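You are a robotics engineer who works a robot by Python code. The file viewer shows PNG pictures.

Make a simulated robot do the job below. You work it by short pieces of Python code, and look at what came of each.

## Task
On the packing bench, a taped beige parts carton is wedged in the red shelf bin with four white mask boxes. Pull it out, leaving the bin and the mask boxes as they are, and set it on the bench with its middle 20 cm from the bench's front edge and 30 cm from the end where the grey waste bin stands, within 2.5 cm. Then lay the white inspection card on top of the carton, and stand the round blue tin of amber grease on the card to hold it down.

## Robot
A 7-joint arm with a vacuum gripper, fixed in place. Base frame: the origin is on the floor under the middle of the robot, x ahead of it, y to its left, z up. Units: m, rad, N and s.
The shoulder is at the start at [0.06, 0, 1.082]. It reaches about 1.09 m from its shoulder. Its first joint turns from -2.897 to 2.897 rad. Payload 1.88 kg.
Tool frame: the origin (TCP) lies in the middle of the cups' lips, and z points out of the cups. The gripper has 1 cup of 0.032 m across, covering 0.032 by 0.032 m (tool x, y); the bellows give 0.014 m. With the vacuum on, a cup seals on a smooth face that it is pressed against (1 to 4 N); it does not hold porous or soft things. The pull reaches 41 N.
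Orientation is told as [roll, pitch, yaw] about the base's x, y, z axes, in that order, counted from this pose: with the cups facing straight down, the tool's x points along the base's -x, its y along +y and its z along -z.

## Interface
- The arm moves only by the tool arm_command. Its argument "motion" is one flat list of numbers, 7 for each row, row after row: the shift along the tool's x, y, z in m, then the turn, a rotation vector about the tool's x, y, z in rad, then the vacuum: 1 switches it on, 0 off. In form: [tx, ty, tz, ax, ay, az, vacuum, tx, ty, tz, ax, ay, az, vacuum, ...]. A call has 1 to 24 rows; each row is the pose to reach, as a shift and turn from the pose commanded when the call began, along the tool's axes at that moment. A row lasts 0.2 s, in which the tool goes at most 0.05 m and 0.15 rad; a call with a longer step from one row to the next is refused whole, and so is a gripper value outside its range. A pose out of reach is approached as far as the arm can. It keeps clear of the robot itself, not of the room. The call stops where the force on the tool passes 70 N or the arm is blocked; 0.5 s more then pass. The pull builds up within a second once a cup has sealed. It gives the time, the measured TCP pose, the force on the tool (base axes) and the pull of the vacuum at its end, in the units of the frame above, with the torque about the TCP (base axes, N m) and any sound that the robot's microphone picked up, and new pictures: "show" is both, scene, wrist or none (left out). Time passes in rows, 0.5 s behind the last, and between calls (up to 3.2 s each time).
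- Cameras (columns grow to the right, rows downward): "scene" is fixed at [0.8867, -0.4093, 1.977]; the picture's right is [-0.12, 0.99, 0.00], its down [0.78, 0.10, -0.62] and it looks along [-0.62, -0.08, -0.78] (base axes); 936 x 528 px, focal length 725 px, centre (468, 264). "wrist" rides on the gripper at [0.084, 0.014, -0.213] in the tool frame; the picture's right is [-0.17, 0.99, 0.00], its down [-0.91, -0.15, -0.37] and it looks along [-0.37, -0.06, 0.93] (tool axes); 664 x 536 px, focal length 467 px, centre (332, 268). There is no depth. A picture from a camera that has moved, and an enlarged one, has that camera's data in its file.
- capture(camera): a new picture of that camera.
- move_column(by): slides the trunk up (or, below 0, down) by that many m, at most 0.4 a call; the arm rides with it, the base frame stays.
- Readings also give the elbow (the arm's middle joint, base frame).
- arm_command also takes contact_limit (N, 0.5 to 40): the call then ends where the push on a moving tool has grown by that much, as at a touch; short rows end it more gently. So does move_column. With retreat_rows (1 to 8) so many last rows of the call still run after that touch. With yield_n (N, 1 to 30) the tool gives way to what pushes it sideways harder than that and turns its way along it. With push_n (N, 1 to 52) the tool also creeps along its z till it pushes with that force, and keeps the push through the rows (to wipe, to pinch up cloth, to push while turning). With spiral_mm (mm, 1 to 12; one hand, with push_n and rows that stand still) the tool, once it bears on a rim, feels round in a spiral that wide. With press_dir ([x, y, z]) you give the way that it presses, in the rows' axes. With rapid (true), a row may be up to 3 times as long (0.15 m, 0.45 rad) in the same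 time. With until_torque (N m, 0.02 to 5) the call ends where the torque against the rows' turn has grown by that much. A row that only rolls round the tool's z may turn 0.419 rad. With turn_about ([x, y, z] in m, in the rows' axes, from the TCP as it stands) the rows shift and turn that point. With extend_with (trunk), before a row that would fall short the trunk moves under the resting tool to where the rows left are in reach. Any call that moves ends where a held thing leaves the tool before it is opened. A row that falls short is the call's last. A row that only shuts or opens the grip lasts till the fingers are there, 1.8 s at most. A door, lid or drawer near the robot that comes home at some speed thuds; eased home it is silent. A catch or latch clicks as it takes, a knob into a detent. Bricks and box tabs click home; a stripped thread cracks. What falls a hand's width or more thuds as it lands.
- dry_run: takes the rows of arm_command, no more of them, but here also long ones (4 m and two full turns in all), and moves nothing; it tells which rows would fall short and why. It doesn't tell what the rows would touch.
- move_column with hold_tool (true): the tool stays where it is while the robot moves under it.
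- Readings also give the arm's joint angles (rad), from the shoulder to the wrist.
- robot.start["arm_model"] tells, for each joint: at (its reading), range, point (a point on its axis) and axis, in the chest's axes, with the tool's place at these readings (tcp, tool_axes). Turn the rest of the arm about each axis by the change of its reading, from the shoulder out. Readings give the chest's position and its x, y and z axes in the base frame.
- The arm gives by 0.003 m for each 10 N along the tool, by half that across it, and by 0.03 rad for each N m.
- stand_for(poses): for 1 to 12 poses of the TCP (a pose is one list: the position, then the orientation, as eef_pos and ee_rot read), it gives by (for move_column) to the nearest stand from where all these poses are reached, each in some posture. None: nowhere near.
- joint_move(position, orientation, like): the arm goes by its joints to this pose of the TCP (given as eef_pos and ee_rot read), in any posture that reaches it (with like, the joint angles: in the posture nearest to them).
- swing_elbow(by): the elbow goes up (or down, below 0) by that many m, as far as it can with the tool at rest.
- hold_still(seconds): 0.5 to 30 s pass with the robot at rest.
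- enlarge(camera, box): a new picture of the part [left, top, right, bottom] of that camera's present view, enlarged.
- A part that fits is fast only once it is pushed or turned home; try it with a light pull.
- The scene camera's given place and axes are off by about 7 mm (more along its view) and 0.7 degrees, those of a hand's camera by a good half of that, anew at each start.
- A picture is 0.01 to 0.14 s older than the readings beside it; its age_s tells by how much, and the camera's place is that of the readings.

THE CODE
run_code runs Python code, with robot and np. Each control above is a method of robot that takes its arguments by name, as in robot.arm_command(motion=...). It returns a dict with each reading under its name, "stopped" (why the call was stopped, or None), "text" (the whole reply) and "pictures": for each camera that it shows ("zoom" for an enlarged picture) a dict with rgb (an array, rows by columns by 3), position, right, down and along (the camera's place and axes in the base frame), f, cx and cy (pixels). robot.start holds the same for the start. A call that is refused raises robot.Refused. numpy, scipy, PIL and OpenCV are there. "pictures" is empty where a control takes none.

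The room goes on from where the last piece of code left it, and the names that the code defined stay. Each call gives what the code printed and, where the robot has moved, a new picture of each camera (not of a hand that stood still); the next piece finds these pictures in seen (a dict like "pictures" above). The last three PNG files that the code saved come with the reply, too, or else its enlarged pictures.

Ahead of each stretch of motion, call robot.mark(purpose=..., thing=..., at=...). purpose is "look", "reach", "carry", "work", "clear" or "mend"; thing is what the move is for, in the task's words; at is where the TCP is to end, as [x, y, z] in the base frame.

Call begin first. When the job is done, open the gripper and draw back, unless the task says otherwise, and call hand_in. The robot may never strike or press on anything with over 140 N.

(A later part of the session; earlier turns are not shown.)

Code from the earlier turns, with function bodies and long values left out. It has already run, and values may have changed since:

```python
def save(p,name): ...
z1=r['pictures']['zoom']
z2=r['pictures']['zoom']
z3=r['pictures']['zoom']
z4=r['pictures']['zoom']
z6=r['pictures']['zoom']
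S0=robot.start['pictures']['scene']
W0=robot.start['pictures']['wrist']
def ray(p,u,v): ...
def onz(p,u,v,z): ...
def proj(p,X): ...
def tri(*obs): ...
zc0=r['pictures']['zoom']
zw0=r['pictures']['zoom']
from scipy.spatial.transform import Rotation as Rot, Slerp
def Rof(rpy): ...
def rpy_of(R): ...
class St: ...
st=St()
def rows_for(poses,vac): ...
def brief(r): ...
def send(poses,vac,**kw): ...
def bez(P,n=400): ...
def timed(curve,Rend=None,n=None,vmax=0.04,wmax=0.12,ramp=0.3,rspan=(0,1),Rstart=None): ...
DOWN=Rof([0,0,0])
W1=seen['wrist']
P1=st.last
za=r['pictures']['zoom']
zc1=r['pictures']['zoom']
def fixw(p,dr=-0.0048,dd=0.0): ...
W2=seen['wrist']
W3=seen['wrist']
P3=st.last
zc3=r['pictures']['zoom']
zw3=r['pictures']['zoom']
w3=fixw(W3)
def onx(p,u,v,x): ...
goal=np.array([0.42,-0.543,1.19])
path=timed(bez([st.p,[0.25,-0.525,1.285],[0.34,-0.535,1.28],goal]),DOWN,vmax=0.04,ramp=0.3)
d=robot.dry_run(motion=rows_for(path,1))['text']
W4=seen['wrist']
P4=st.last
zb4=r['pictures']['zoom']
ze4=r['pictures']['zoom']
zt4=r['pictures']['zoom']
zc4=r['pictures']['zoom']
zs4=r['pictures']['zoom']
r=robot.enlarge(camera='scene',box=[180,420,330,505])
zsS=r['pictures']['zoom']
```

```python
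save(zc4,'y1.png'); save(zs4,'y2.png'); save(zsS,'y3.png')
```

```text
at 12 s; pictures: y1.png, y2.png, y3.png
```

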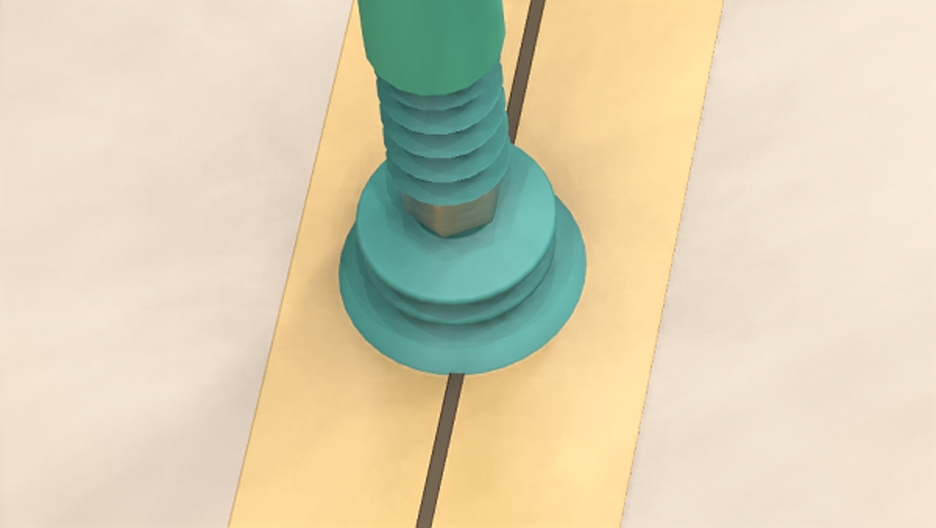

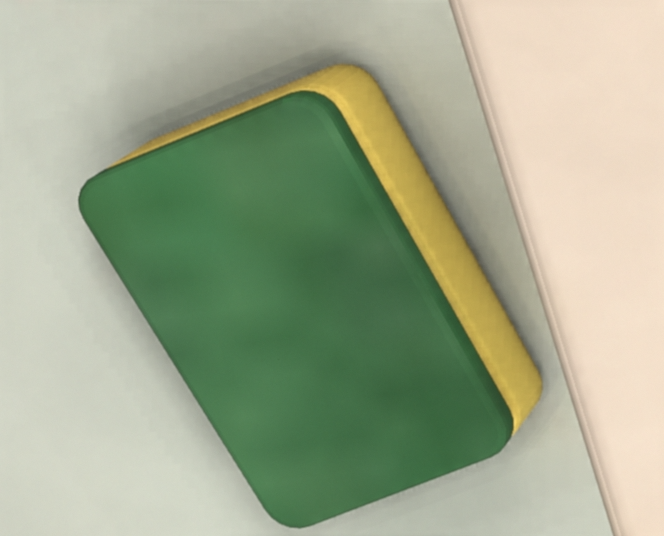

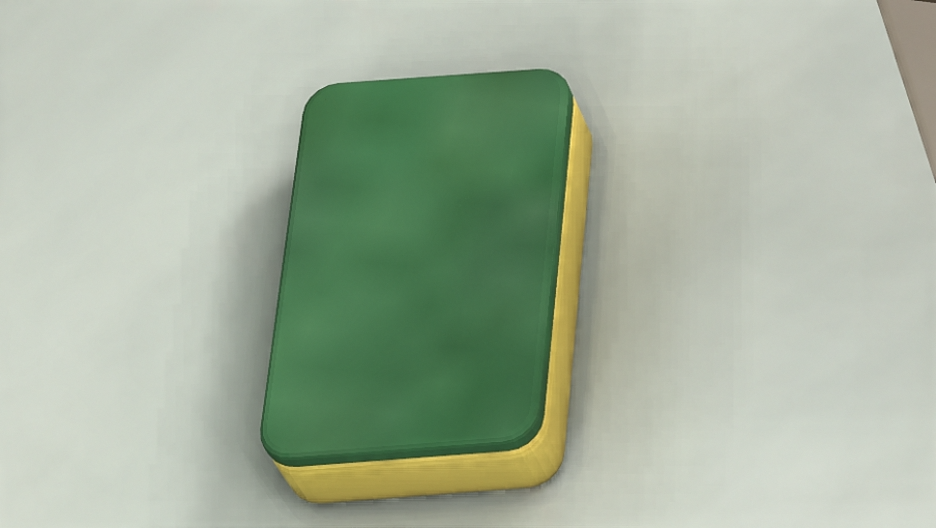

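```python
from scipy.optimize import least_squares
PW0=robot.start
# each picture -> (camera kind, reading)
def camfix(p,kind,rd,x):
    q=dict(p)
    B=np.array([p['right'],p['down'],p['along']],float).T
    d=x[0:6] if kind=='s' else x[6:12]
    q['position']=np.array(p['position'])+B@d[:3]
    B2=B@Rot.from_rotvec(d[3:]).as_matrix()
    q['right'],q['down'],q['along']=B2.T
    return q
OBS={
'Rf1':[(z1,'s',609,79),(W0,'w',250,99),(zc3,'s',627,266)],
'Rf2':[(z1,'s',714,87),(W0,'w',401,72),(zc3,'s',767,278)],
'Rf3':[(z1,'s',595,188),(W0,'w',295,298),(W1,'w',577,269),(W2,'w',613,294)],
'Rf4':[(z1,'s',709,198),(W0,'w',421,280),(W3,'w',549,151)],
'Rn1':[(z1,'s',700,327),(W0,'w',438,436),(W3,'w',548,294)],
'Rn2':[(z1,'s',580,317),(W1,'w',571,513)],
'Ln1':[(z1,'s',330,290),(W0,'w',102,479)],
'Ln2':[(z1,'s',360,168),(W0,'w',41,345),(W1,'w',130,349),(W2,'w',104,381)],
'Ln3':[(z1,'s',215,279),(zw3,'w',279,75)],
'Lf1':[(z1,'s',286,49),(W3,'w',82,64)],
'Lf2':[(z1,'s',389,58),(W3,'w',190,43)],
't1':[(z1,'s',463,160),(z6,'w',171,81),(za,'w',65,152)],
't2':[(z1,'s',522,165),(z6,'w',258,66),(za,'w',492,70),(zc1,'s',568,77)],
't3':[(zc1,'s',500,493),(z6,'w',339,367),(W1,'w',406,388)],
'sponge':[(zsS,'s',416,265),(zs4,'w',296,309),(zw3,'w',386,389)],
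'mbB1':[(z4,'s',105,524),(zw3,'w',253,185),(W4,'w',49,125)],
'mbB2':[(z4,'s',219,116),(zw3,'w',178,17)],
'mbT':[(S0,'s',218,307),(zw3,'w',108,470)],
}
KNOWN=[(zc0,'s',469,288,PW0['eef_pos']),(zc1,'s',461,217.5,P1['eef_pos']),(zc3,'s',453,160.7,P3['eef_pos']),(zc4,'s',463,269,P4['eef_pos']),(zw0,'w',335,268,PW0['eef_pos'])]
def BA():
    names=list(OBS)
    X0=np.concatenate([tri(*[(p,u,v) for p,k,u,v in OBS[n]])[0] for n in names])
    sig=np.array([.007,.007,.012,.012,.012,.012,.004,.004,.006,.007,.007,.007])
    def res(x):
        out=list(x[:12]/sig)
        for i,n in enumerate(names):
            X=x[12+3*i:15+3*i]
            for p,k,u,v in OBS[n]:
                q=camfix(p,k,None,x); dist=np.linalg.norm(X-q['position'])
                s=np.hypot(1.0,p['f']*0.0012/dist)
                out+=list((proj(q,X)-[u,v])/s)
        for p,k,u,v,X in KNOWN:
            q=camfix(p,k,None,x); dist=np.linalg.norm(np.array(X)-q['position'])
            out+=list((proj(q,X)-[u,v])/(p['f']*(0.001 if k=='s' else 0.0004)/dist))
        return np.array(out)
    sol=least_squares(res,np.r_[np.zeros(12),X0],loss='soft_l1')
    print('cal',sol.x[:12].round(4),'rms',np.sqrt(np.mean(sol.fun**2)).round(2),'max',np.abs(sol.fun).max().round(2))
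    for i,n in enumerate(names): print(n,sol.x[12+3*i:15+3*i].round(4))
    return sol.x[:12]
cal=BA()
cs=lambda p:camfix(p,'s',None,cal); cw=lambda p:camfix(p,'w',None,cal)
for z in (0.9,0.905,0.91):
    print(z,'corner',onz(cw(ze4),420,299,z).round(4),'end',onz(cw(zb4),0,166,z).round(4),onz(cw(zb4),173,142,z).round(4),onz(cw(W4),100,448,z).round(4),'front',onz(cw(ze4),415,0,z).round(4),onz(cw(W4),524,10,z).round(4))
    print('   scene front',[onz(cs(z2),u,v,z).round(4) for u,v in [(855,95),(826,526)]],onz(cs(z3),490,150,z).round(4))
    print('   card',[onz(cs(z2),u,v,z).round(4) for u,v in [(521,202),(738,180),(760,294),(535,320)]])
zt=P4['eef_pos'][2]
Cc=np.array([onz(cw(W4),u,v,zt) for u,v in [(130,73),(494,7),(509,397),(238,433)]]); print(Cc.round(4),Cc.mean(0)-P4['eef_pos'])
print([onx(cs(zc3),u,v,0.112).round(4) for u,v in [(272,276),(284,459),(597,305),(583,487)]])
```

```text
cal [ 0.0069  0.0006  0.0162  0.0011  0.001  -0.0053 -0.0037  0.0009 -0.0027
  0.0033 -0.0045  0.0031] rms 0.38 max 1.35
Rf1 [-0.1165 -0.4263  1.1126]
Rf2 [-0.1158 -0.342   1.1138]
Rf3 [ 0.0083 -0.4266  1.1123]
Rf4 [ 0.0092 -0.3421  1.1138]
Rn1 [ 0.1377 -0.3431  1.1138]
Rn2 [ 0.1377 -0.4267  1.112 ]
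Ln1 [ 0.136  -0.6063  1.1129]
Ln2 [ 0.0125 -0.6052  1.1135]
Ln3 [ 0.1376 -0.6899  1.1145]
Lf1 [-0.1169 -0.6898  1.1138]
Lf2 [-0.1166 -0.6049  1.1141]
t1 [-0.0895 -0.5413  1.0342]
t2 [-0.0894 -0.4913  1.0344]
t3 [ 0.1104 -0.4919  1.0354]
sponge [ 0.4791 -0.7829  0.9278]
mbB1 [ 0.3277 -0.8322  0.9021]
mbB2 [ 0.2054 -0.8393  0.9033]
mbT [ 0.3282 -0.8305  1.1107]
0.9 corner [ 0.7489 -0.3441  0.9   ] end [ 0.7491 -0.7902  0.9   ] [ 0.749  -0.7387  0.9   ] [ 0.7479 -0.9339  0.9   ] front [ 0.6732 -0.344   0.9   ] [ 0.3047 -0.343   0.9   ]
   scene front [array([ 0.1486, -0.3419,  0.9   ]), array([ 0.4215, -0.3423,  0.9   ])] [-0.6012 -0.3414  0.9   ]
   card [array([ 0.2481, -0.5301,  0.9   ]), array([ 0.2171, -0.4066,  0.9   ]), array([ 0.2901, -0.3877,  0.9   ]), array([ 0.3224, -0.5109,  0.9   ])]
0.905 corner [ 0.7449 -0.3459  0.905 ] end [ 0.745  -0.7877  0.905 ] [ 0.7449 -0.7367  0.905 ] [ 0.7438 -0.9299  0.905 ] front [ 0.6699 -0.3459  0.905 ] [ 0.305  -0.3448  0.905 ]
   scene front [array([ 0.152 , -0.3422,  0.905 ]), array([ 0.4236, -0.3426,  0.905 ])] [-0.5943 -0.3417  0.905 ]
   card [array([ 0.2511, -0.5295,  0.905 ]), array([ 0.2202, -0.4065,  0.905 ]), array([ 0.2928, -0.3878,  0.905 ]), array([ 0.325 , -0.5103,  0.905 ])]
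0.91 corner [ 0.7408 -0.3478  0.91  ] end [ 0.741  -0.7852  0.91  ] [ 0.7409 -0.7346  0.91  ] [ 0.7398 -0.926   0.91  ] front [ 0.6665 -0.3477  0.91  ] [ 0.3053 -0.3467  0.91  ]
   scene front [array([ 0.1554, -0.3425,  0.91  ]), array([ 0.4257, -0.3429,  0.91  ])] [-0.5873 -0.342   0.91  ]
   card [array([ 0.254 , -0.5289,  0.91  ]), array([ 0.2233, -0.4065,  0.91  ]), array([ 0.2956, -0.3878,  0.91  ]), array([ 0.3276, -0.5098,  0.91  ])]
[[ 0.3171 -0.6185  1.1914]
 [ 0.3186 -0.4638  1.1914]
 [ 0.5145 -0.4637  1.1914]
 [ 0.5137 -0.6203  1.1914]] [-0.00342463  0.00160904  0.        ]
[array([ 0.112 , -0.5896,  1.2837]), array([ 0.112 , -0.5916,  1.1582]), array([ 0.112 , -0.4335,  1.2835]), array([ 0.112 , -0.434 ,  1.1585])]
at 12 s; pictures: none, as the robot has not moved
```

```python
tgt=np.array([0.451,-0.544])
goal=np.array([*tgt,1.045])
path=timed(bez([st.p,[0.448,-0.544,1.16],[*tgt,1.12],goal]),DOWN,vmax=0.035,ramp=0.35)
d=robot.dry_run(motion=rows_for(path,1))['text']; print(len(path),d)
robot.mark(purpose='carry',thing='taped beige parts carton',at=[*tgt,1.027])
r=send(path,1)
path=[(np.array([*tgt,z]),DOWN) for z in (1.04,1.035,1.031,1.028,1.025,1.022,1.019,1.016,1.013)]
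r=send(path,1,contact_limit=5)
```

```text
7 every row is in reach
time_s: 13.3
eef_pos: [0.4508, -0.5451, 1.0457]
ee_rot: [-0.001, -0.002, -0.002]
ft_force: [-0.9, 0.1, -2.5]
ft_torque: [0.01, -0.07, -0.01]
pull: 40.6
joint angles: [0.948, 0.648, 0.113, 0.925, -0.538, 1.749, -1.485]
elbow: [0.2279, -0.2339, 1.3532]
joints allow a turn about the tool's z of: [4.538, -1.396]
trunk travel left (down, up): [-0.525, 0.065]
chest position: [-0.0018, 0.0017, 1.0813]
chest axes: [[1.0, 0.0, 0.0005], [0.0, 1.0, -0.0003], [-0.0005, 0.0003, 1.0]]
time_s: 14.9
eef_pos: [0.4499, -0.5439, 1.0303]
ee_rot: [0.001, 0.0, -0.002]
ft_force: [-0.1, -0.1, -3.1]
ft_torque: [0.01, 0.06, 0.01]
pull: 40.6
joint angles: [0.948, 0.644, 0.133, 0.942, -0.52, 1.709, -1.468]
elbow: [0.2287, -0.2324, 1.3551]
joints allow a turn about the tool's z of: [4.538, -1.396]
trunk travel left (down, up): [-0.525, 0.065]
chest position: [-0.0017, 0.0017, 1.0812]
chest axes: [[1.0, 0.0, 0.0005], [0.0, 1.0, -0.0003], [-0.0005, 0.0003, 1.0]]
stopped in row 5: the force on the tool changed by as much as was asked; the commanded pose now lies on the row's line, as far along as the tool got
at 15 s; pictures: scene, wrist
```

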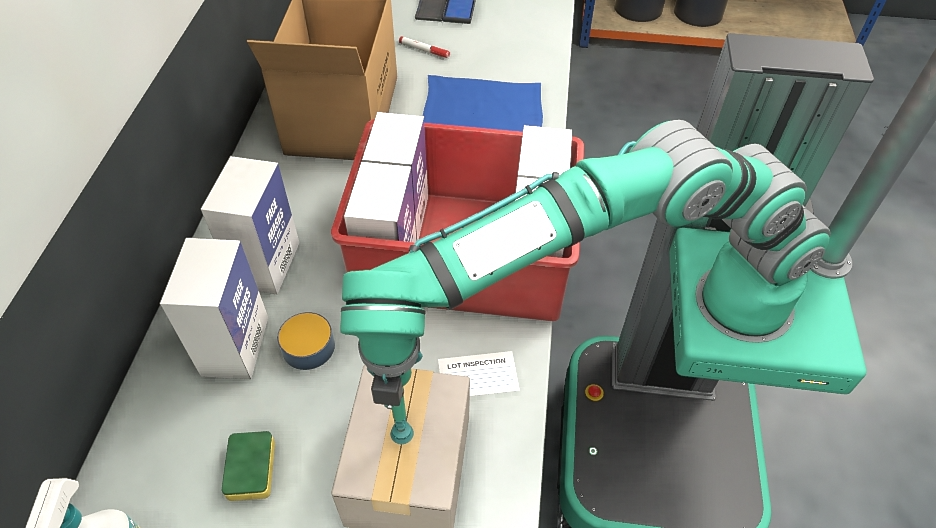

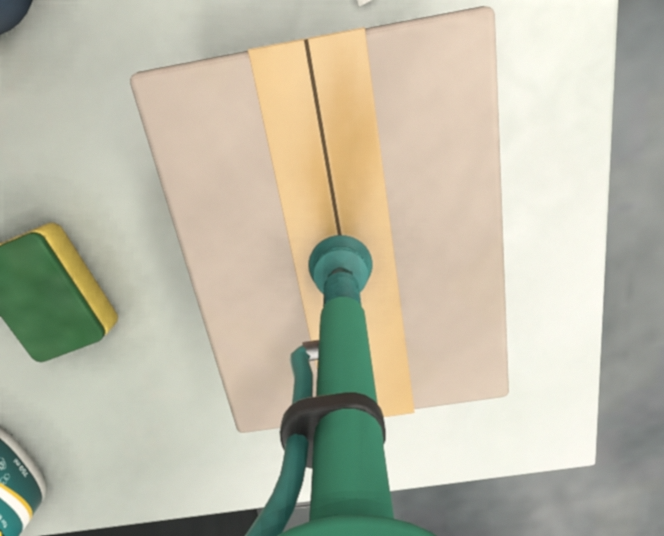

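```python
W5=seen['wrist']; S5=seen['scene']; P5=st.last
for z in (0.9,0.904):
    print(z,[onz(cw(W5),u,v,z).round(4) for u,v in [(595.5,464.5),(618,5),(392,490),(100,528)]])
Cc=np.array([onz(cw(W5),u,v,1.0303) for u,v in [(130,73),(494,7),(509,397),(238,433)]]); print('carton mid',Cc.mean(0).round(4))
print('card corner',tri((cw(W5),360,6),(cs(z2),535,320)))
# tin rim
rimS=[(280,245),(297,190),(345,128),(420,89),(480,81),(560,97),(620,150),(636,205),(615,275),(560,338),(490,370),(430,379),(360,360),(305,315)]
rimW=[(49,0),(30,70),(36,165),(62,240),(120,322),(190,385),(262,421),(340,433),(415,417),(478,378),(522,316),(545,240),(541,150),(520,70),(478,0)]
def circ(p,pts,z):
    Q=np.array([onz(p,u,v,z)[:2] for u,v in pts]); A=np.c_[2*Q,np.ones(len(Q))]; s=np.linalg.lstsq(A,(Q**2).sum(1),rcond=None)[0]
    return s[:2].round(4),round(np.sqrt(s[2]+s[0]**2+s[1]**2),4)
for z in (0.935,0.94,0.945,0.95):
    print(z,circ(cs(z4),rimS,z),circ(cw(zt4),rimW,z))
botS=[(325,390),(360,428),(410,453),(465,461),(540,443),(600,405),(645,345),(659,295)]
botW=[(547,0),(595,65),(625,150),(633,220),(625,290),(595,350),(520,410)]
for z in (0.9,0.904): print('bottom',z,circ(cs(z4),botS,z),circ(cw(zt4),botW,z))
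```

```text
0.9 [array([ 0.7452, -0.3457,  0.9   ]), array([ 0.3524, -0.3449,  0.9   ]), array([ 0.7445, -0.5419,  0.9   ]), array([ 0.7453, -0.8444,  0.9   ])]
0.904 [array([ 0.7408, -0.3479,  0.904 ]), array([ 0.3525, -0.3471,  0.904 ]), array([ 0.7401, -0.5418,  0.904 ]), array([ 0.7409, -0.8408,  0.904 ])]
carton mid [ 0.4458 -0.5434  1.0303]
card corner (array([ 0.3246, -0.5104,  0.9042]), [0.0, 0.0])
0.935 (array([ 0.2501, -0.7556]), np.float64(0.0446)) (array([ 0.2547, -0.7562]), np.float64(0.0452))
0.94 (array([ 0.2532, -0.7539]), np.float64(0.0444)) (array([ 0.2556, -0.7538]), np.float64(0.0447))
0.945 (array([ 0.2562, -0.7522]), np.float64(0.0442)) (array([ 0.2564, -0.7514]), np.float64(0.0442))
0.95 (array([ 0.2593, -0.7504]), np.float64(0.044)) (array([ 0.2573, -0.7491]), np.float64(0.0438))
bottom 0.9 (array([ 0.253 , -0.7545]), np.float64(0.0448)) (array([ 0.2553, -0.7531]), np.float64(0.0445))
bottom 0.904 (array([ 0.2553, -0.7531]), np.float64(0.0447)) (array([ 0.2559, -0.7513]), np.float64(0.0442))
at 15 s; pictures: none, as the robot has not moved
```

```python
print('rim corner',tri((cs(z1),187,318),(cw(zw3),247,48)))
for z in (1.07,1.08,1.09): print(z,onz(cs(z1),450,352,z).round(3),onz(cw(W0),200,462,z).round(3),onz(cw(W1),450,496,z).round(3), onz(cs(z1),450,343,z).round(3))
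print(robot.stand_for(poses=[[0.256,-0.752,0.945,0,0,0]])['text'])
print(robot.stand_for(poses=[[0.256,-0.752,0.945,0,0,0],[0.447,-0.543,1.075,0,0,0]])['text'])
print(robot.stand_for(poses=[[0.256,-0.752,1.0,0,0,0]])['text'])
for lean in (0,3,6,10):
    ax=np.array([-0.752,-0.196,0]);ax/=np.linalg.norm(ax)
    R=Rot.from_rotvec(ax*np.radians(lean)).as_matrix()@DOWN
    print(lean,R[:,2].round(2),robot.dry_run(motion=rows_for([(np.array([0.256,-0.752,0.945]),R)],1))['text'])
```

```text
rim corner (array([ 0.1435, -0.7161,  1.0759]), [0.0023, 0.0023])
1.07 [ 0.147 -0.519  1.07 ] [ 0.171 -0.549  1.07 ] [ 0.165 -0.477  1.07 ] [ 0.138 -0.52   1.07 ]
1.08 [ 0.155 -0.517  1.08 ] [ 0.162 -0.544  1.08 ] [ 0.153 -0.479  1.08 ] [ 0.147 -0.519  1.08 ]
1.09 [ 0.163 -0.516  1.09 ] [ 0.153 -0.538  1.09 ] [ 0.142 -0.48   1.09 ] [ 0.155 -0.517  1.09 ]
by: None
by: None
by: None
0 [ 0.  0. -1.] would fall short: row 1 (row 1: the arm is stretched; short by 0.023 m and 0.0 rad; the last pose is in reach with the trunk moved by 0.05 m; with extend_with the robot looks for a place from which the rows are in reach)
3 [ 0.01 -0.05 -1.  ] every row is in reach
6 [ 0.03 -0.1  -0.99] every row is in reach
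10 [ 0.04 -0.17 -0.98] every row is in reach
at 15 s; pictures: scene, wrist
```

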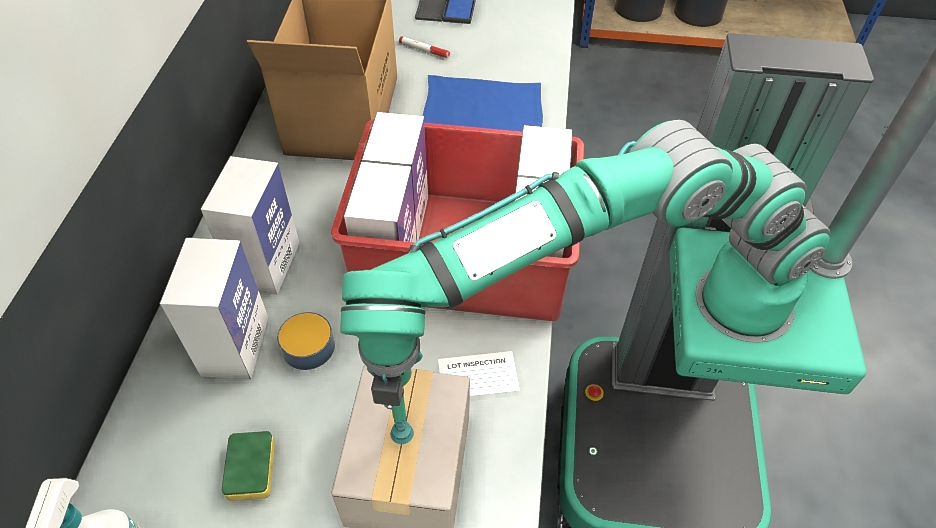

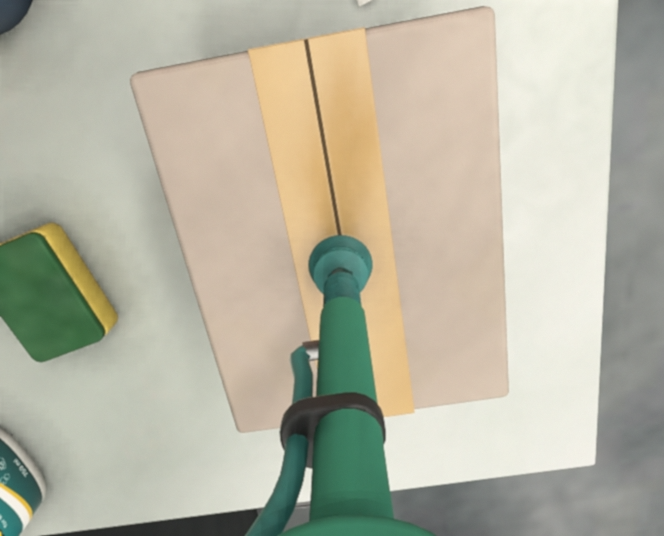

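```python
st.p=np.array([*tgt,st.p[2]]); st.R=DOWN
robot.mark(purpose='clear',thing='taped beige parts carton',at=[*tgt,1.029])
pl=np.array([*tgt,1.0285])
r=send([(pl,DOWN)]*3,[1,0,0])
assert r['pull']<2
card=np.array([0.2725,-0.4585])
goal=np.array([*card,0.925])
path=timed(bez([st.p,[*tgt,1.14],[0.27,-0.455,1.15],[0.268,-0.4585,1.06],goal]),DOWN,vmax=0.042,ramp=0.28)
for p,R in path: print(p.round(3))
d=robot.dry_run(motion=rows_for(path,0))['text']; print(d)
if d.startswith('every row'):
    robot.mark(purpose='reach',thing='white inspection card',at=[*card,0.904])
    r=send(path,0)
```

```text
time_s: 16.7
eef_pos: [0.4514, -0.5437, 1.0295]
ee_rot: [0.001, 0.0, -0.002]
ft_force: [-0.1, 0.4, -1.0]
mean force: [0.32, -0.05, 0.14]
ft_torque: [0.01, 0.03, -0.01]
pull: 0.2
joint angles: [0.948, 0.637, 0.136, 0.949, -0.517, 1.702, -1.464]
elbow: [0.2271, -0.2309, 1.3571]
joints allow a turn about the tool's z of: [4.538, -1.396]
trunk travel left (down, up): [-0.525, 0.065]
chest position: [-0.0007, -0.0014, 1.0824]
chest axes: [[1.0, 0.0, -0.0003], [0.0, 1.0, 0.0006], [0.0003, -0.0006, 1.0]]
[ 0.451 -0.544  1.034]
[ 0.448 -0.543  1.051]
[ 0.436 -0.537  1.076]
[ 0.409 -0.523  1.1  ]
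[ 0.373 -0.506  1.111]
[ 0.337 -0.489  1.108]
[ 0.304 -0.474  1.088]
[ 0.284 -0.464  1.054]
[ 0.274 -0.46   1.014]
[ 0.272 -0.459  0.976]
[ 0.272 -0.458  0.947]
[ 0.272 -0.458  0.931]
[ 0.272 -0.458  0.925]
every row is in reach
time_s: 19.6
eef_pos: [0.2717, -0.4605, 0.9267]
ee_rot: [0.003, 0.0, -0.002]
ft_force: [1.0, 0.2, -0.1]
ft_torque: [-0.01, 0.03, 0.01]
pull: 0.1
joint angles: [1.14, 0.145, 0.442, 1.597, -0.304, 1.124, -1.443]
elbow: [0.1327, -0.1549, 1.4209]
joints allow a turn about the tool's z of: [4.363, -1.571]
trunk travel left (down, up): [-0.525, 0.065]
chest position: [-0.0011, -0.0012, 1.0824]
chest axes: [[1.0, 0.0, 0.0], [0.0, 1.0, 0.0005], [0.0, -0.0005, 1.0]]
at 20 s; pictures: scene, wrist
```

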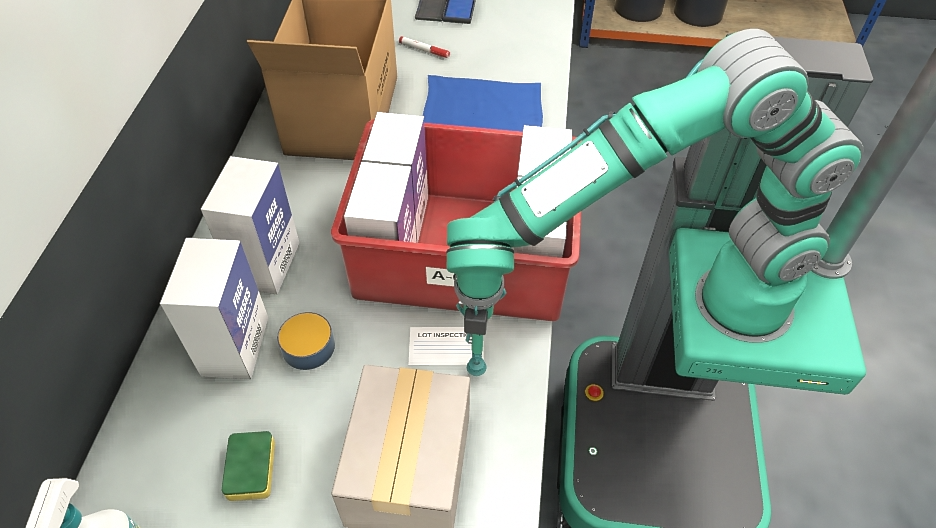

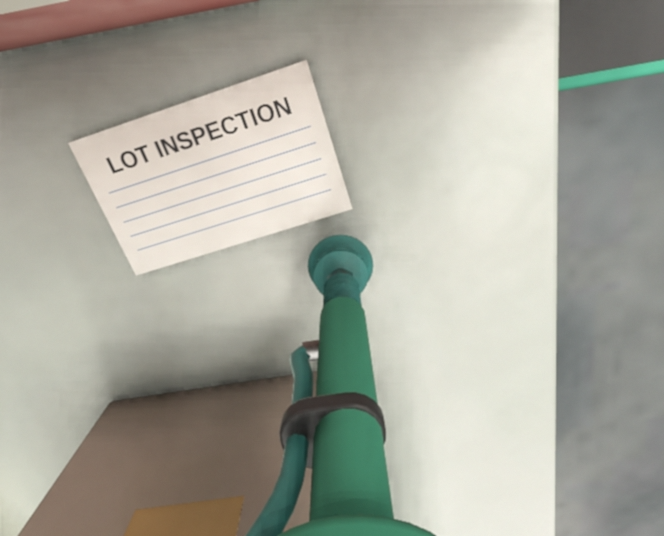

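```python
W6=seen['wrist']; S6=seen['scene']; P6=st.last
K=np.array([onz(cw(W6),u,v,0.903) for u,v in [(68,143),(306,60),(352,209),(137,275)]]); print(K.round(4),K.mean(0).round(4))
print([np.linalg.norm(K[i]-K[(i+1)%4]).round(4) for i in range(4)],np.degrees(np.arctan2(*(K[1]-K[0]+K[2]-K[3])[1::-1])))
print([onz(cs(S6),u,v,0.903).round(4) for u,v in [(410,327),(408,365)]])
print('carton bottom corner',onz(cw(W6),112,401,0.903).round(4),onz(cw(W6),285,377,0.903).round(4))
print('bin bottom',onz(cw(W6),0,51,0.903).round(4),onz(cw(W6),255,3,0.903).round(4))
r=robot.capture(camera='wrist'); w=r['pictures']['wrist']; save(w,'z1.png')
r=robot.enlarge(camera='scene',box=[330,200,600,400]); zk=r['pictures']['zoom']; save(zk,'z2.png')
print(np.abs(w['rgb'].astype(int)-W6['rgb']).mean())
```

```text
[[ 0.1929 -0.5869  0.903 ]
 [ 0.176  -0.4614  0.903 ]
 [ 0.2511 -0.4512  0.903 ]
 [ 0.268  -0.5761  0.903 ]] [ 0.222  -0.5189  0.903 ]
[np.float64(0.1267), np.float64(0.0758), np.float64(0.126), np.float64(0.0759)] 97.67166259616201
[array([ 0.1927, -0.5882,  0.903 ]), array([ 0.2683, -0.5781,  0.903 ])]
carton bottom corner [ 0.3478 -0.6196  0.903 ] [ 0.3487 -0.5084  0.903 ]
bin bottom [ 0.1474 -0.6025  0.903 ] [ 0.1488 -0.4796  0.903 ]
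6.016159788407361
at 20 s; pictures: z1.png, z2.png
```

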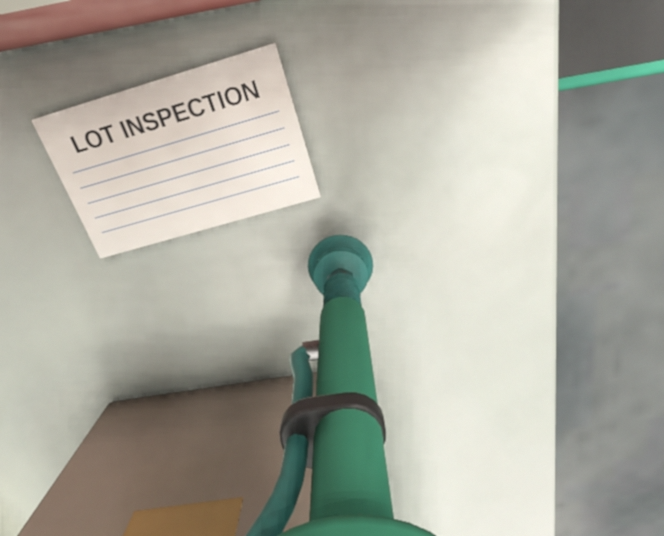

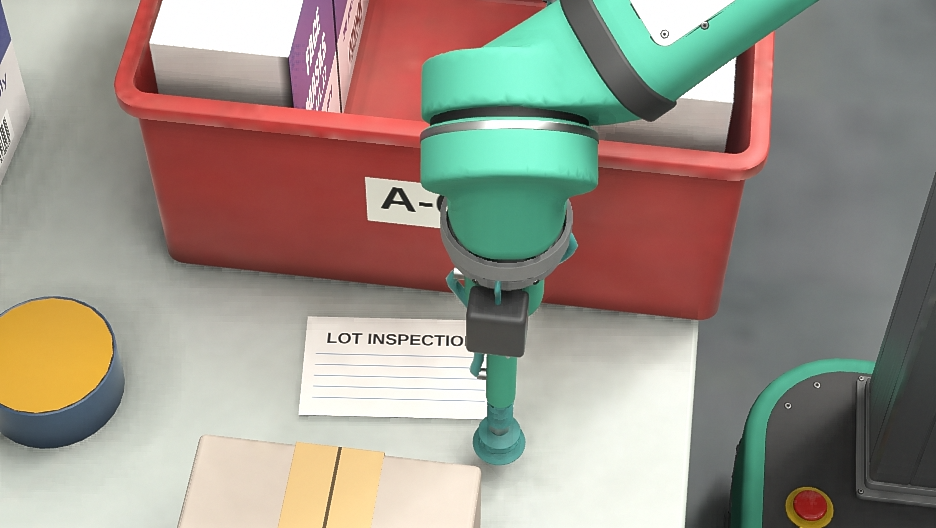

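```python
import cv2
K2=np.array([onz(cw(w),u,v,0.903) for u,v in [(32,120),(275,43),(320,197),(101,259)]]); print(K2.round(4),K2.mean(0).round(4))
print('scene zoom',[onz(cs(zk),u,v,0.903).round(4) for u,v in [(307,317),(299,415)]], zk['age_s'],w['age_s'],W6['age_s'],S6['age_s'])
r=robot.capture(camera='wrist'); w2=r['pictures']['wrist']; save(w2,'z1.png'); print(r['text'])
r=robot.capture(camera='scene'); s2=r['pictures']['scene']; save(s2,'z2.png'); print(r['text'])
```

```text
[[ 0.1802 -0.5969  0.903 ]
 [ 0.1673 -0.4728  0.903 ]
 [ 0.2418 -0.4654  0.903 ]
 [ 0.2551 -0.5894  0.903 ]] [ 0.2111 -0.5311  0.903 ]
scene zoom [array([ 0.1796, -0.6011,  0.903 ]), array([ 0.2548, -0.5926,  0.903 ])] 0.035 0.034 0.035 0.035
taken
taken
at 20 s; pictures: z1.png, z2.png
```

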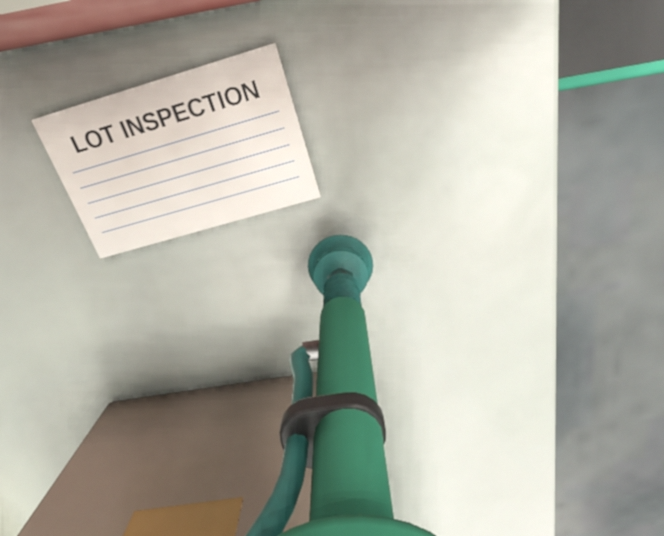

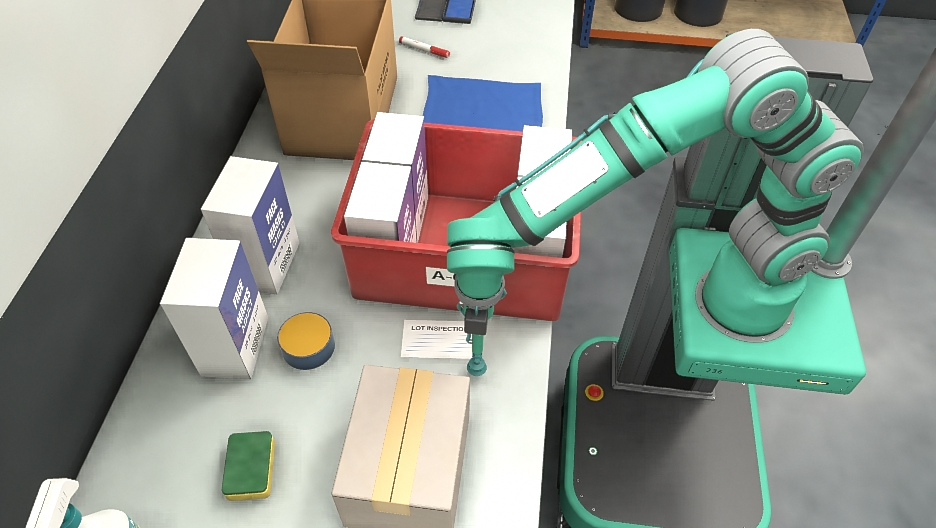

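```python
card=np.array([0.218,-0.5305])
goal=np.array([*card,0.915])
path=timed(bez([st.p,[0.24,-0.52,0.932],[*card,0.93],goal]),DOWN,vmax=0.028,ramp=0.35)
d=robot.dry_run(motion=rows_for(path,0))['text']; print(len(path),d)
if d.startswith('every row'):
    robot.mark(purpose='reach',thing='white inspection card',at=[*card,0.904])
    r=send(path,0)
```

```text
6 every row is in reach
time_s: 21.6
eef_pos: [0.2182, -0.5307, 0.9169]
ee_rot: [0.003, 0.0, -0.002]
ft_force: [-0.4, 0.7, -0.8]
ft_torque: [0.02, -0.02, 0.02]
pull: 0.1
joint angles: [1.283, 0.283, 0.405, 1.463, -0.316, 1.164, -1.6]
elbow: [0.1215, -0.2033, 1.4021]
joints allow a turn about the tool's z of: [4.538, -1.396]
trunk travel left (down, up): [-0.525, 0.065]
chest position: [-0.0012, -0.0014, 1.0824]
chest axes: [[1.0, 0.0, 0.0001], [0.0, 1.0, 0.0006], [-0.0001, -0.0006, 1.0]]
at 22 s; pictures: scene, wrist
```

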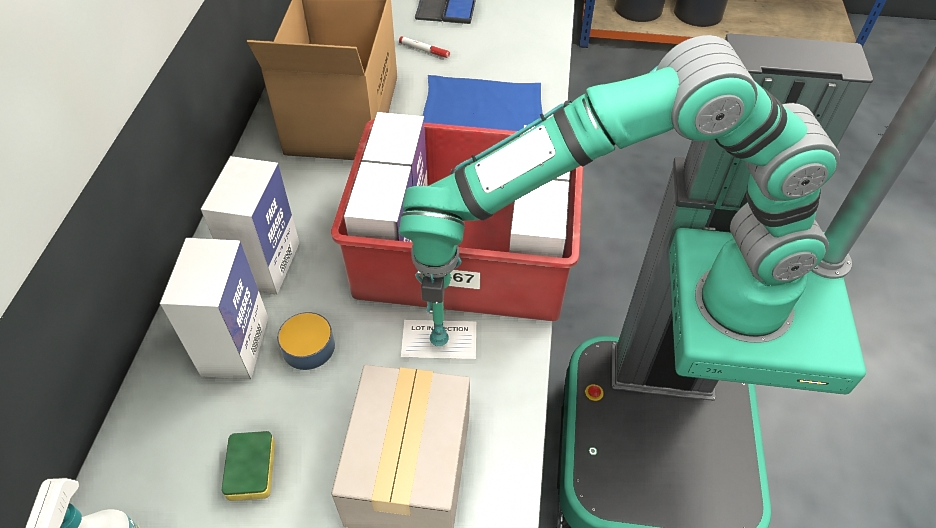

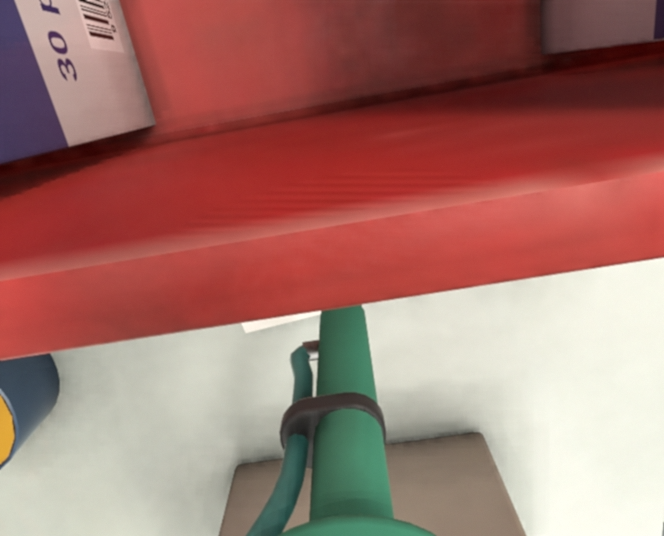

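```python
robot.mark(purpose='reach',thing='white inspection card',at=[*card,0.903])
path=[(np.array([*card,z]),DOWN) for z in (0.911,0.907,0.904,0.902,0.900,0.898,0.896,0.894)]
r=send(path,1,contact_limit=3.5)
```

```text
time_s: 23.6
eef_pos: [0.2156, -0.5307, 0.9032]
ee_rot: [0.003, 0.0, -0.002]
ft_force: [0.1, -0.8, 0.5]
ft_torque: [0.0, -0.02, 0.0]
pull: 10.9
joint angles: [1.285, 0.293, 0.421, 1.466, -0.304, 1.126, -1.59]
elbow: [0.1214, -0.207, 1.3914]
joints allow a turn about the tool's z of: [4.538, -1.396]
trunk travel left (down, up): [-0.525, 0.065]
chest position: [-0.0, -0.0011, 1.081]
chest axes: [[1.0, 0.0, 0.0003], [0.0, 1.0, 0.0003], [-0.0003, -0.0003, 1.0]]
stopped in row 8: the force on the tool changed by as much as was asked; the commanded pose now lies on the row's line, as far along as the tool got
at 24 s; pictures: scene, wrist
```

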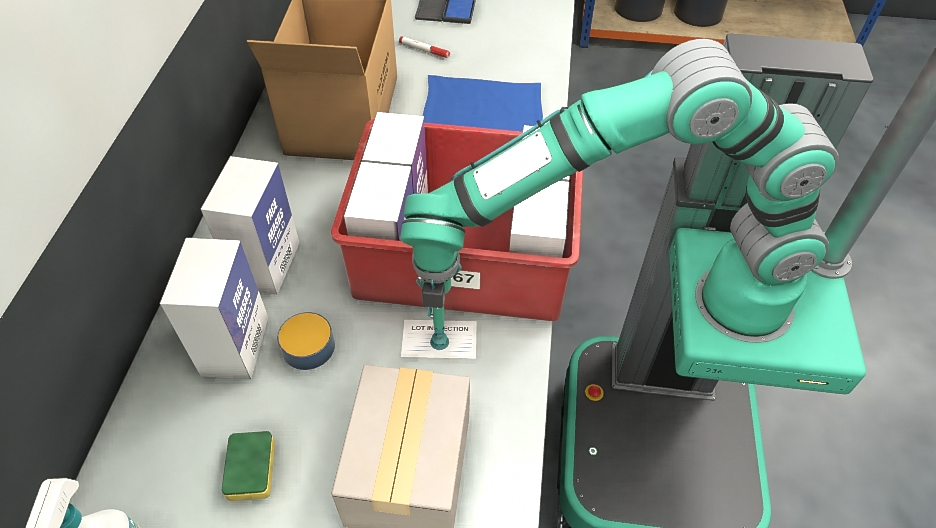

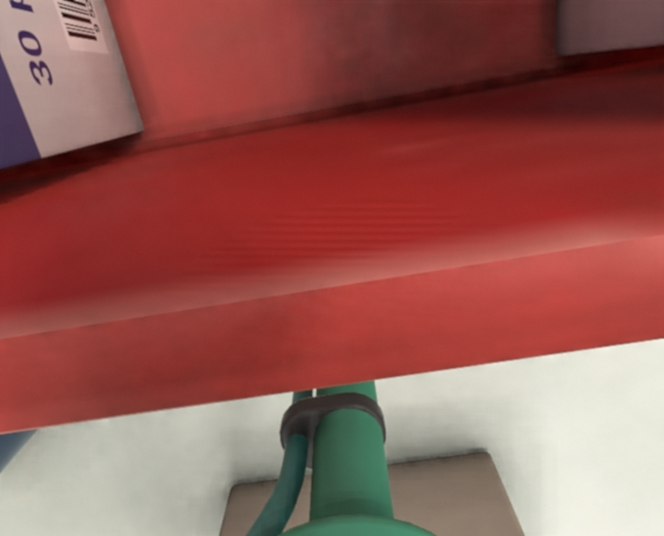

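```python
st.p=np.array([0.217,-0.5305,st.p[2]]); st.R=DOWN
RC=Rof([0,0,np.radians(-5.8)])
cp=np.array([0.452,-0.543])
goal=np.array([*cp,1.045])
path=timed(bez([st.p,[0.217,-0.5305,1.02],[0.23,-0.532,1.14],[0.44,-0.542,1.13],goal]),RC,vmax=0.036,ramp=0.28,rspan=(0.2,0.9))
for p,R in path: print(p.round(3))
d=robot.dry_run(motion=rows_for(path,1))['text']; print(len(path),d)
if d.startswith('every row'):
    robot.mark(purpose='carry',thing='white inspection card',at=[*cp,1.03])
    r=send(path,1)
```

```text
[ 0.217 -0.531  0.907]
[ 0.217 -0.531  0.919]
[ 0.218 -0.531  0.938]
[ 0.22  -0.531  0.965]
[ 0.226 -0.531  0.998]
[ 0.238 -0.532  1.03 ]
[ 0.257 -0.533  1.059]
[ 0.283 -0.534  1.081]
[ 0.314 -0.536  1.096]
[ 0.348 -0.538  1.102]
[ 0.382 -0.539  1.1  ]
[ 0.414 -0.541  1.09 ]
[ 0.436 -0.542  1.075]
[ 0.447 -0.543  1.06 ]
[ 0.451 -0.543  1.049]
[ 0.452 -0.543  1.045]
16 every row is in reach
time_s: 27.3
eef_pos: [0.454, -0.5416, 1.0441]
ee_rot: [0.0, -0.001, -0.105]
ft_force: [-0.3, -0.1, -1.1]
ft_torque: [0.01, 0.02, -0.04]
pull: 11.2
joint angles: [0.942, 0.639, 0.122, 0.93, -0.536, 1.744, -1.375]
elbow: [0.2283, -0.2302, 1.3572]
joints allow a turn about the tool's z of: [4.363, -1.571]
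trunk travel left (down, up): [-0.525, 0.065]
chest position: [0.0004, -0.0011, 1.081]
chest axes: [[1.0, 0.0001, -0.0001], [-0.0001, 1.0, 0.0004], [0.0001, -0.0004, 1.0]]
at 27 s; pictures: scene, wrist
```

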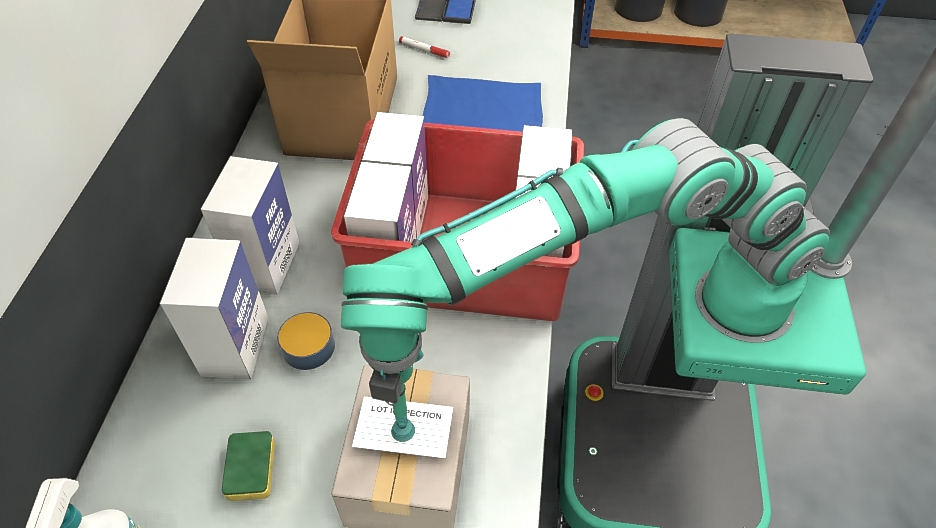

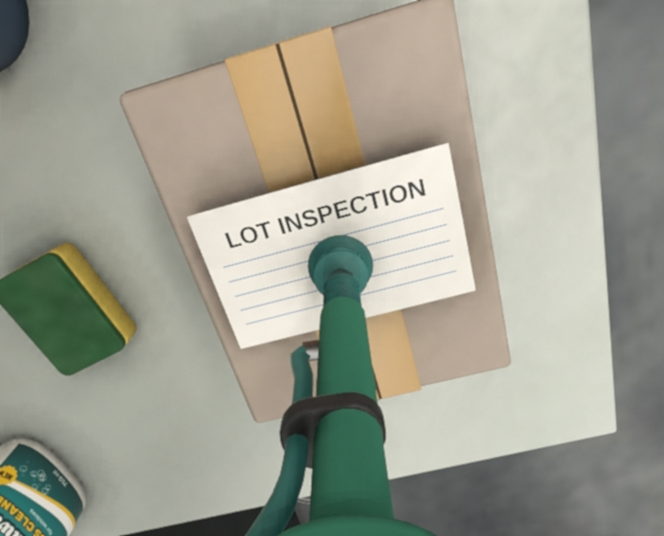

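```python
W7=seen['wrist']; P7=st.last
robot.mark(purpose='carry',thing='white inspection card',at=[*cp,1.03])
path=[(np.array([*cp,z]),RC) for z in (1.04,1.035,1.032,1.030,1.028,1.026,1.024,1.022)]
r=send(path,1,contact_limit=3)
if r['eef_pos'][2]<1.034:
    robot.mark(purpose='clear',thing='white inspection card',at=[*cp,1.09])
    r=send([(st.p.copy(),st.R)]*2,0)
    if r['pull']<2:
        r=robot.move_column(by=0.06); print(r['text']); st.last=r; st.p=np.array(r['eef_pos'],float); st.R=Rof(r['ee_rot'])
```

```text
time_s: 28.9
eef_pos: [0.4533, -0.5428, 1.0316]
ee_rot: [0.0, -0.001, -0.103]
ft_force: [-0.2, 0.3, 0.7]
ft_torque: [-0.02, 0.01, 0.01]
pull: 10.7
joint angles: [0.944, 0.637, 0.138, 0.942, -0.52, 1.709, -1.361]
elbow: [0.2288, -0.2325, 1.3569]
joints allow a turn about the tool's z of: [4.363, -1.571]
trunk travel left (down, up): [-0.525, 0.065]
chest position: [0.0004, -0.0011, 1.081]
chest axes: [[1.0, 0.0, -0.0001], [0.0, 1.0, 0.0004], [0.0001, -0.0004, 1.0]]
stopped in row 6: the force on the tool changed by as much as was asked; the commanded pose now lies on the row's line, as far along as the tool got
time_s: 29.8
eef_pos: [0.4528, -0.5431, 1.0296]
ee_rot: [0.0, -0.001, -0.103]
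ft_force: [0.3, -0.7, 1.2]
mean force: [-0.06, -0.11, 1.12]
ft_torque: [0.02, -0.02, 0.01]
pull: 0.1
joint angles: [0.946, 0.637, 0.138, 0.944, -0.52, 1.705, -1.361]
elbow: [0.2288, -0.2325, 1.3569]
joints allow a turn about the tool's z of: [4.363, -1.571]
trunk travel left (down, up): [-0.525, 0.065]
chest position: [0.0008, 0.0001, 1.0823]
chest axes: [[1.0, 0.0, -0.0004], [0.0, 1.0, 0.0007], [0.0004, -0.0007, 1.0]]
time_s: 31.1
eef_pos: [0.4525, -0.5434, 1.0905]
ee_rot: [0.0, -0.001, -0.105]
ft_force: [0.2, -0.4, -0.3]
ft_torque: [-0.02, -0.01, 0.0]
pull: 0.1
joint angles: [0.946, 0.637, 0.136, 0.944, -0.52, 1.707, -1.363]
elbow: [0.2278, -0.2291, 1.4177]
trunk travel left (down, up): [-0.585, 0.005]
chest position: [0.0006, -0.001, 1.1399]
chest axes: [[1.0, 0.0, -0.0004], [0.0, 1.0, 0.0007], [0.0004, -0.0007, 1.0]]
at 31 s; pictures: scene, wrist
```

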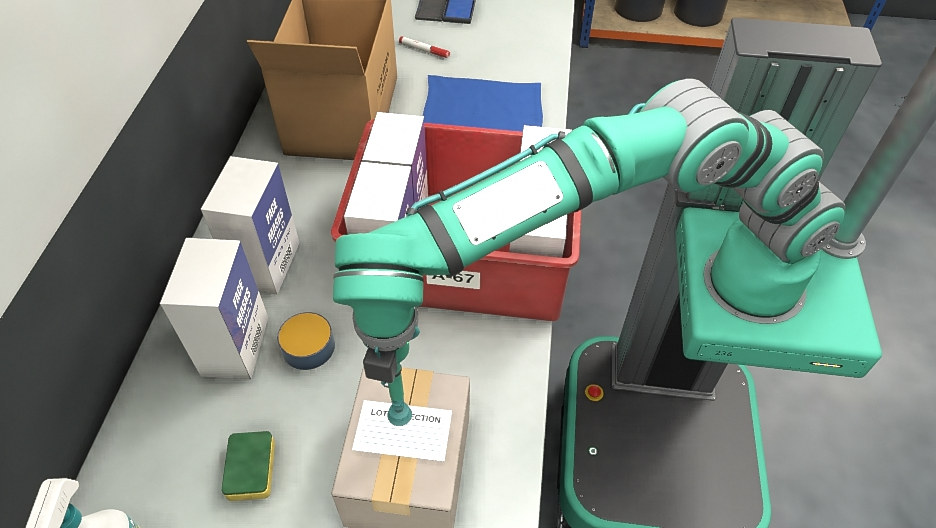

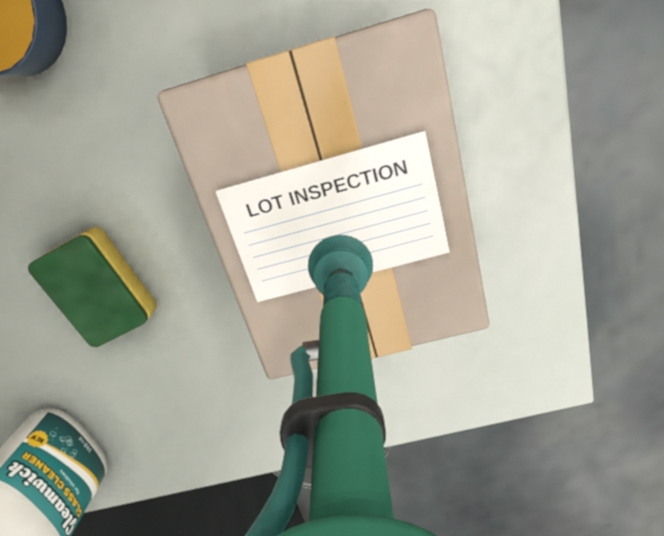

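```python
W8=seen['wrist']; S8=seen['scene']; P8=st.last
r=robot.enlarge(camera='wrist',box=[0,0,100,81]); zt8=r['pictures']['zoom']; save(zt8,'z1.png')
r=robot.enlarge(camera='scene',box=[280,335,336,366]); zt9=r['pictures']['zoom']; save(zt9,'z2.png')
K=np.array([onz(cw(W8),u,v,1.031) for u,v in [(216,190),(426,131),(449,253),(257,302)]]); print('card',K.round(4),K.mean(0).round(4))
Cc=np.array([onz(cw(W8),u,v,1.029) for u,v in [(157,92),(435,8),(490,327),(270,380)]]); print('carton',Cc.round(4),Cc.mean(0).round(4))
print('bench',[onz(cw(W8),u,v,0.902).round(4) for u,v in [(593,402),(559,3),(100,510)]])
tin=np.array([0.256,-0.752])
ax=np.array([-0.752,-0.196,0]);ax/=np.linalg.norm(ax)
def leanR(deg,yaw=-5.8): return Rot.from_rotvec(ax*np.radians(deg)).as_matrix()@Rof([0,0,np.radians(yaw)])
for z in (0.94,0.97,1.0,1.05):
  for lean in (0,1,2,4):
    print(z,lean,robot.dry_run(motion=rows_for([(np.array([*tin,z]),leanR(lean))],0))['text'][:90])
```

```text
card [[ 0.4091 -0.6078  1.031 ]
 [ 0.4097 -0.4809  1.031 ]
 [ 0.4859 -0.4817  1.031 ]
 [ 0.4857 -0.6086  1.031 ]] [ 0.4476 -0.5448  1.031 ]
carton [[ 0.349  -0.6202  1.029 ]
 [ 0.3504 -0.4637  1.029 ]
 [ 0.5464 -0.4645  1.029 ]
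 [ 0.5469 -0.6205  1.029 ]] [ 0.4482 -0.5422  1.029 ]
bench [array([ 0.7454, -0.3464,  0.902 ]), array([ 0.3636, -0.3449,  0.902 ]), array([ 0.7472, -0.9156,  0.902 ])]
0.94 0 every row is in reach
0.94 1 every row is in reach
0.94 2 every row is in reach
0.94 4 every row is in reach
0.97 0 every row is in reach
0.97 1 every row is in reach
0.97 2 every row is in reach
0.97 4 every row is in reach
1.0 0 would fall short: row 1 (row 1: the arm is stretched; short by 0.013 m and 0.0 rad; no cle
1.0 1 every row is in reach
1.0 2 every row is in reach
1.0 4 every row is in reach
1.05 0 would fall short: row 1 (row 1: the arm is stretched; short by 0.042 m and 0.0 rad; no cle
1.05 1 would fall short: row 1 (row 1: the arm is stretched; short by 0.031 m and 0.0 rad; no cle
1.05 2 would fall short: row 1 (row 1: the arm is stretched; short by 0.022 m and 0.0 rad; no cle
1.05 4 every row is in reach
at 31 s; pictures: scene, wrist, z1.png, z2.png
```

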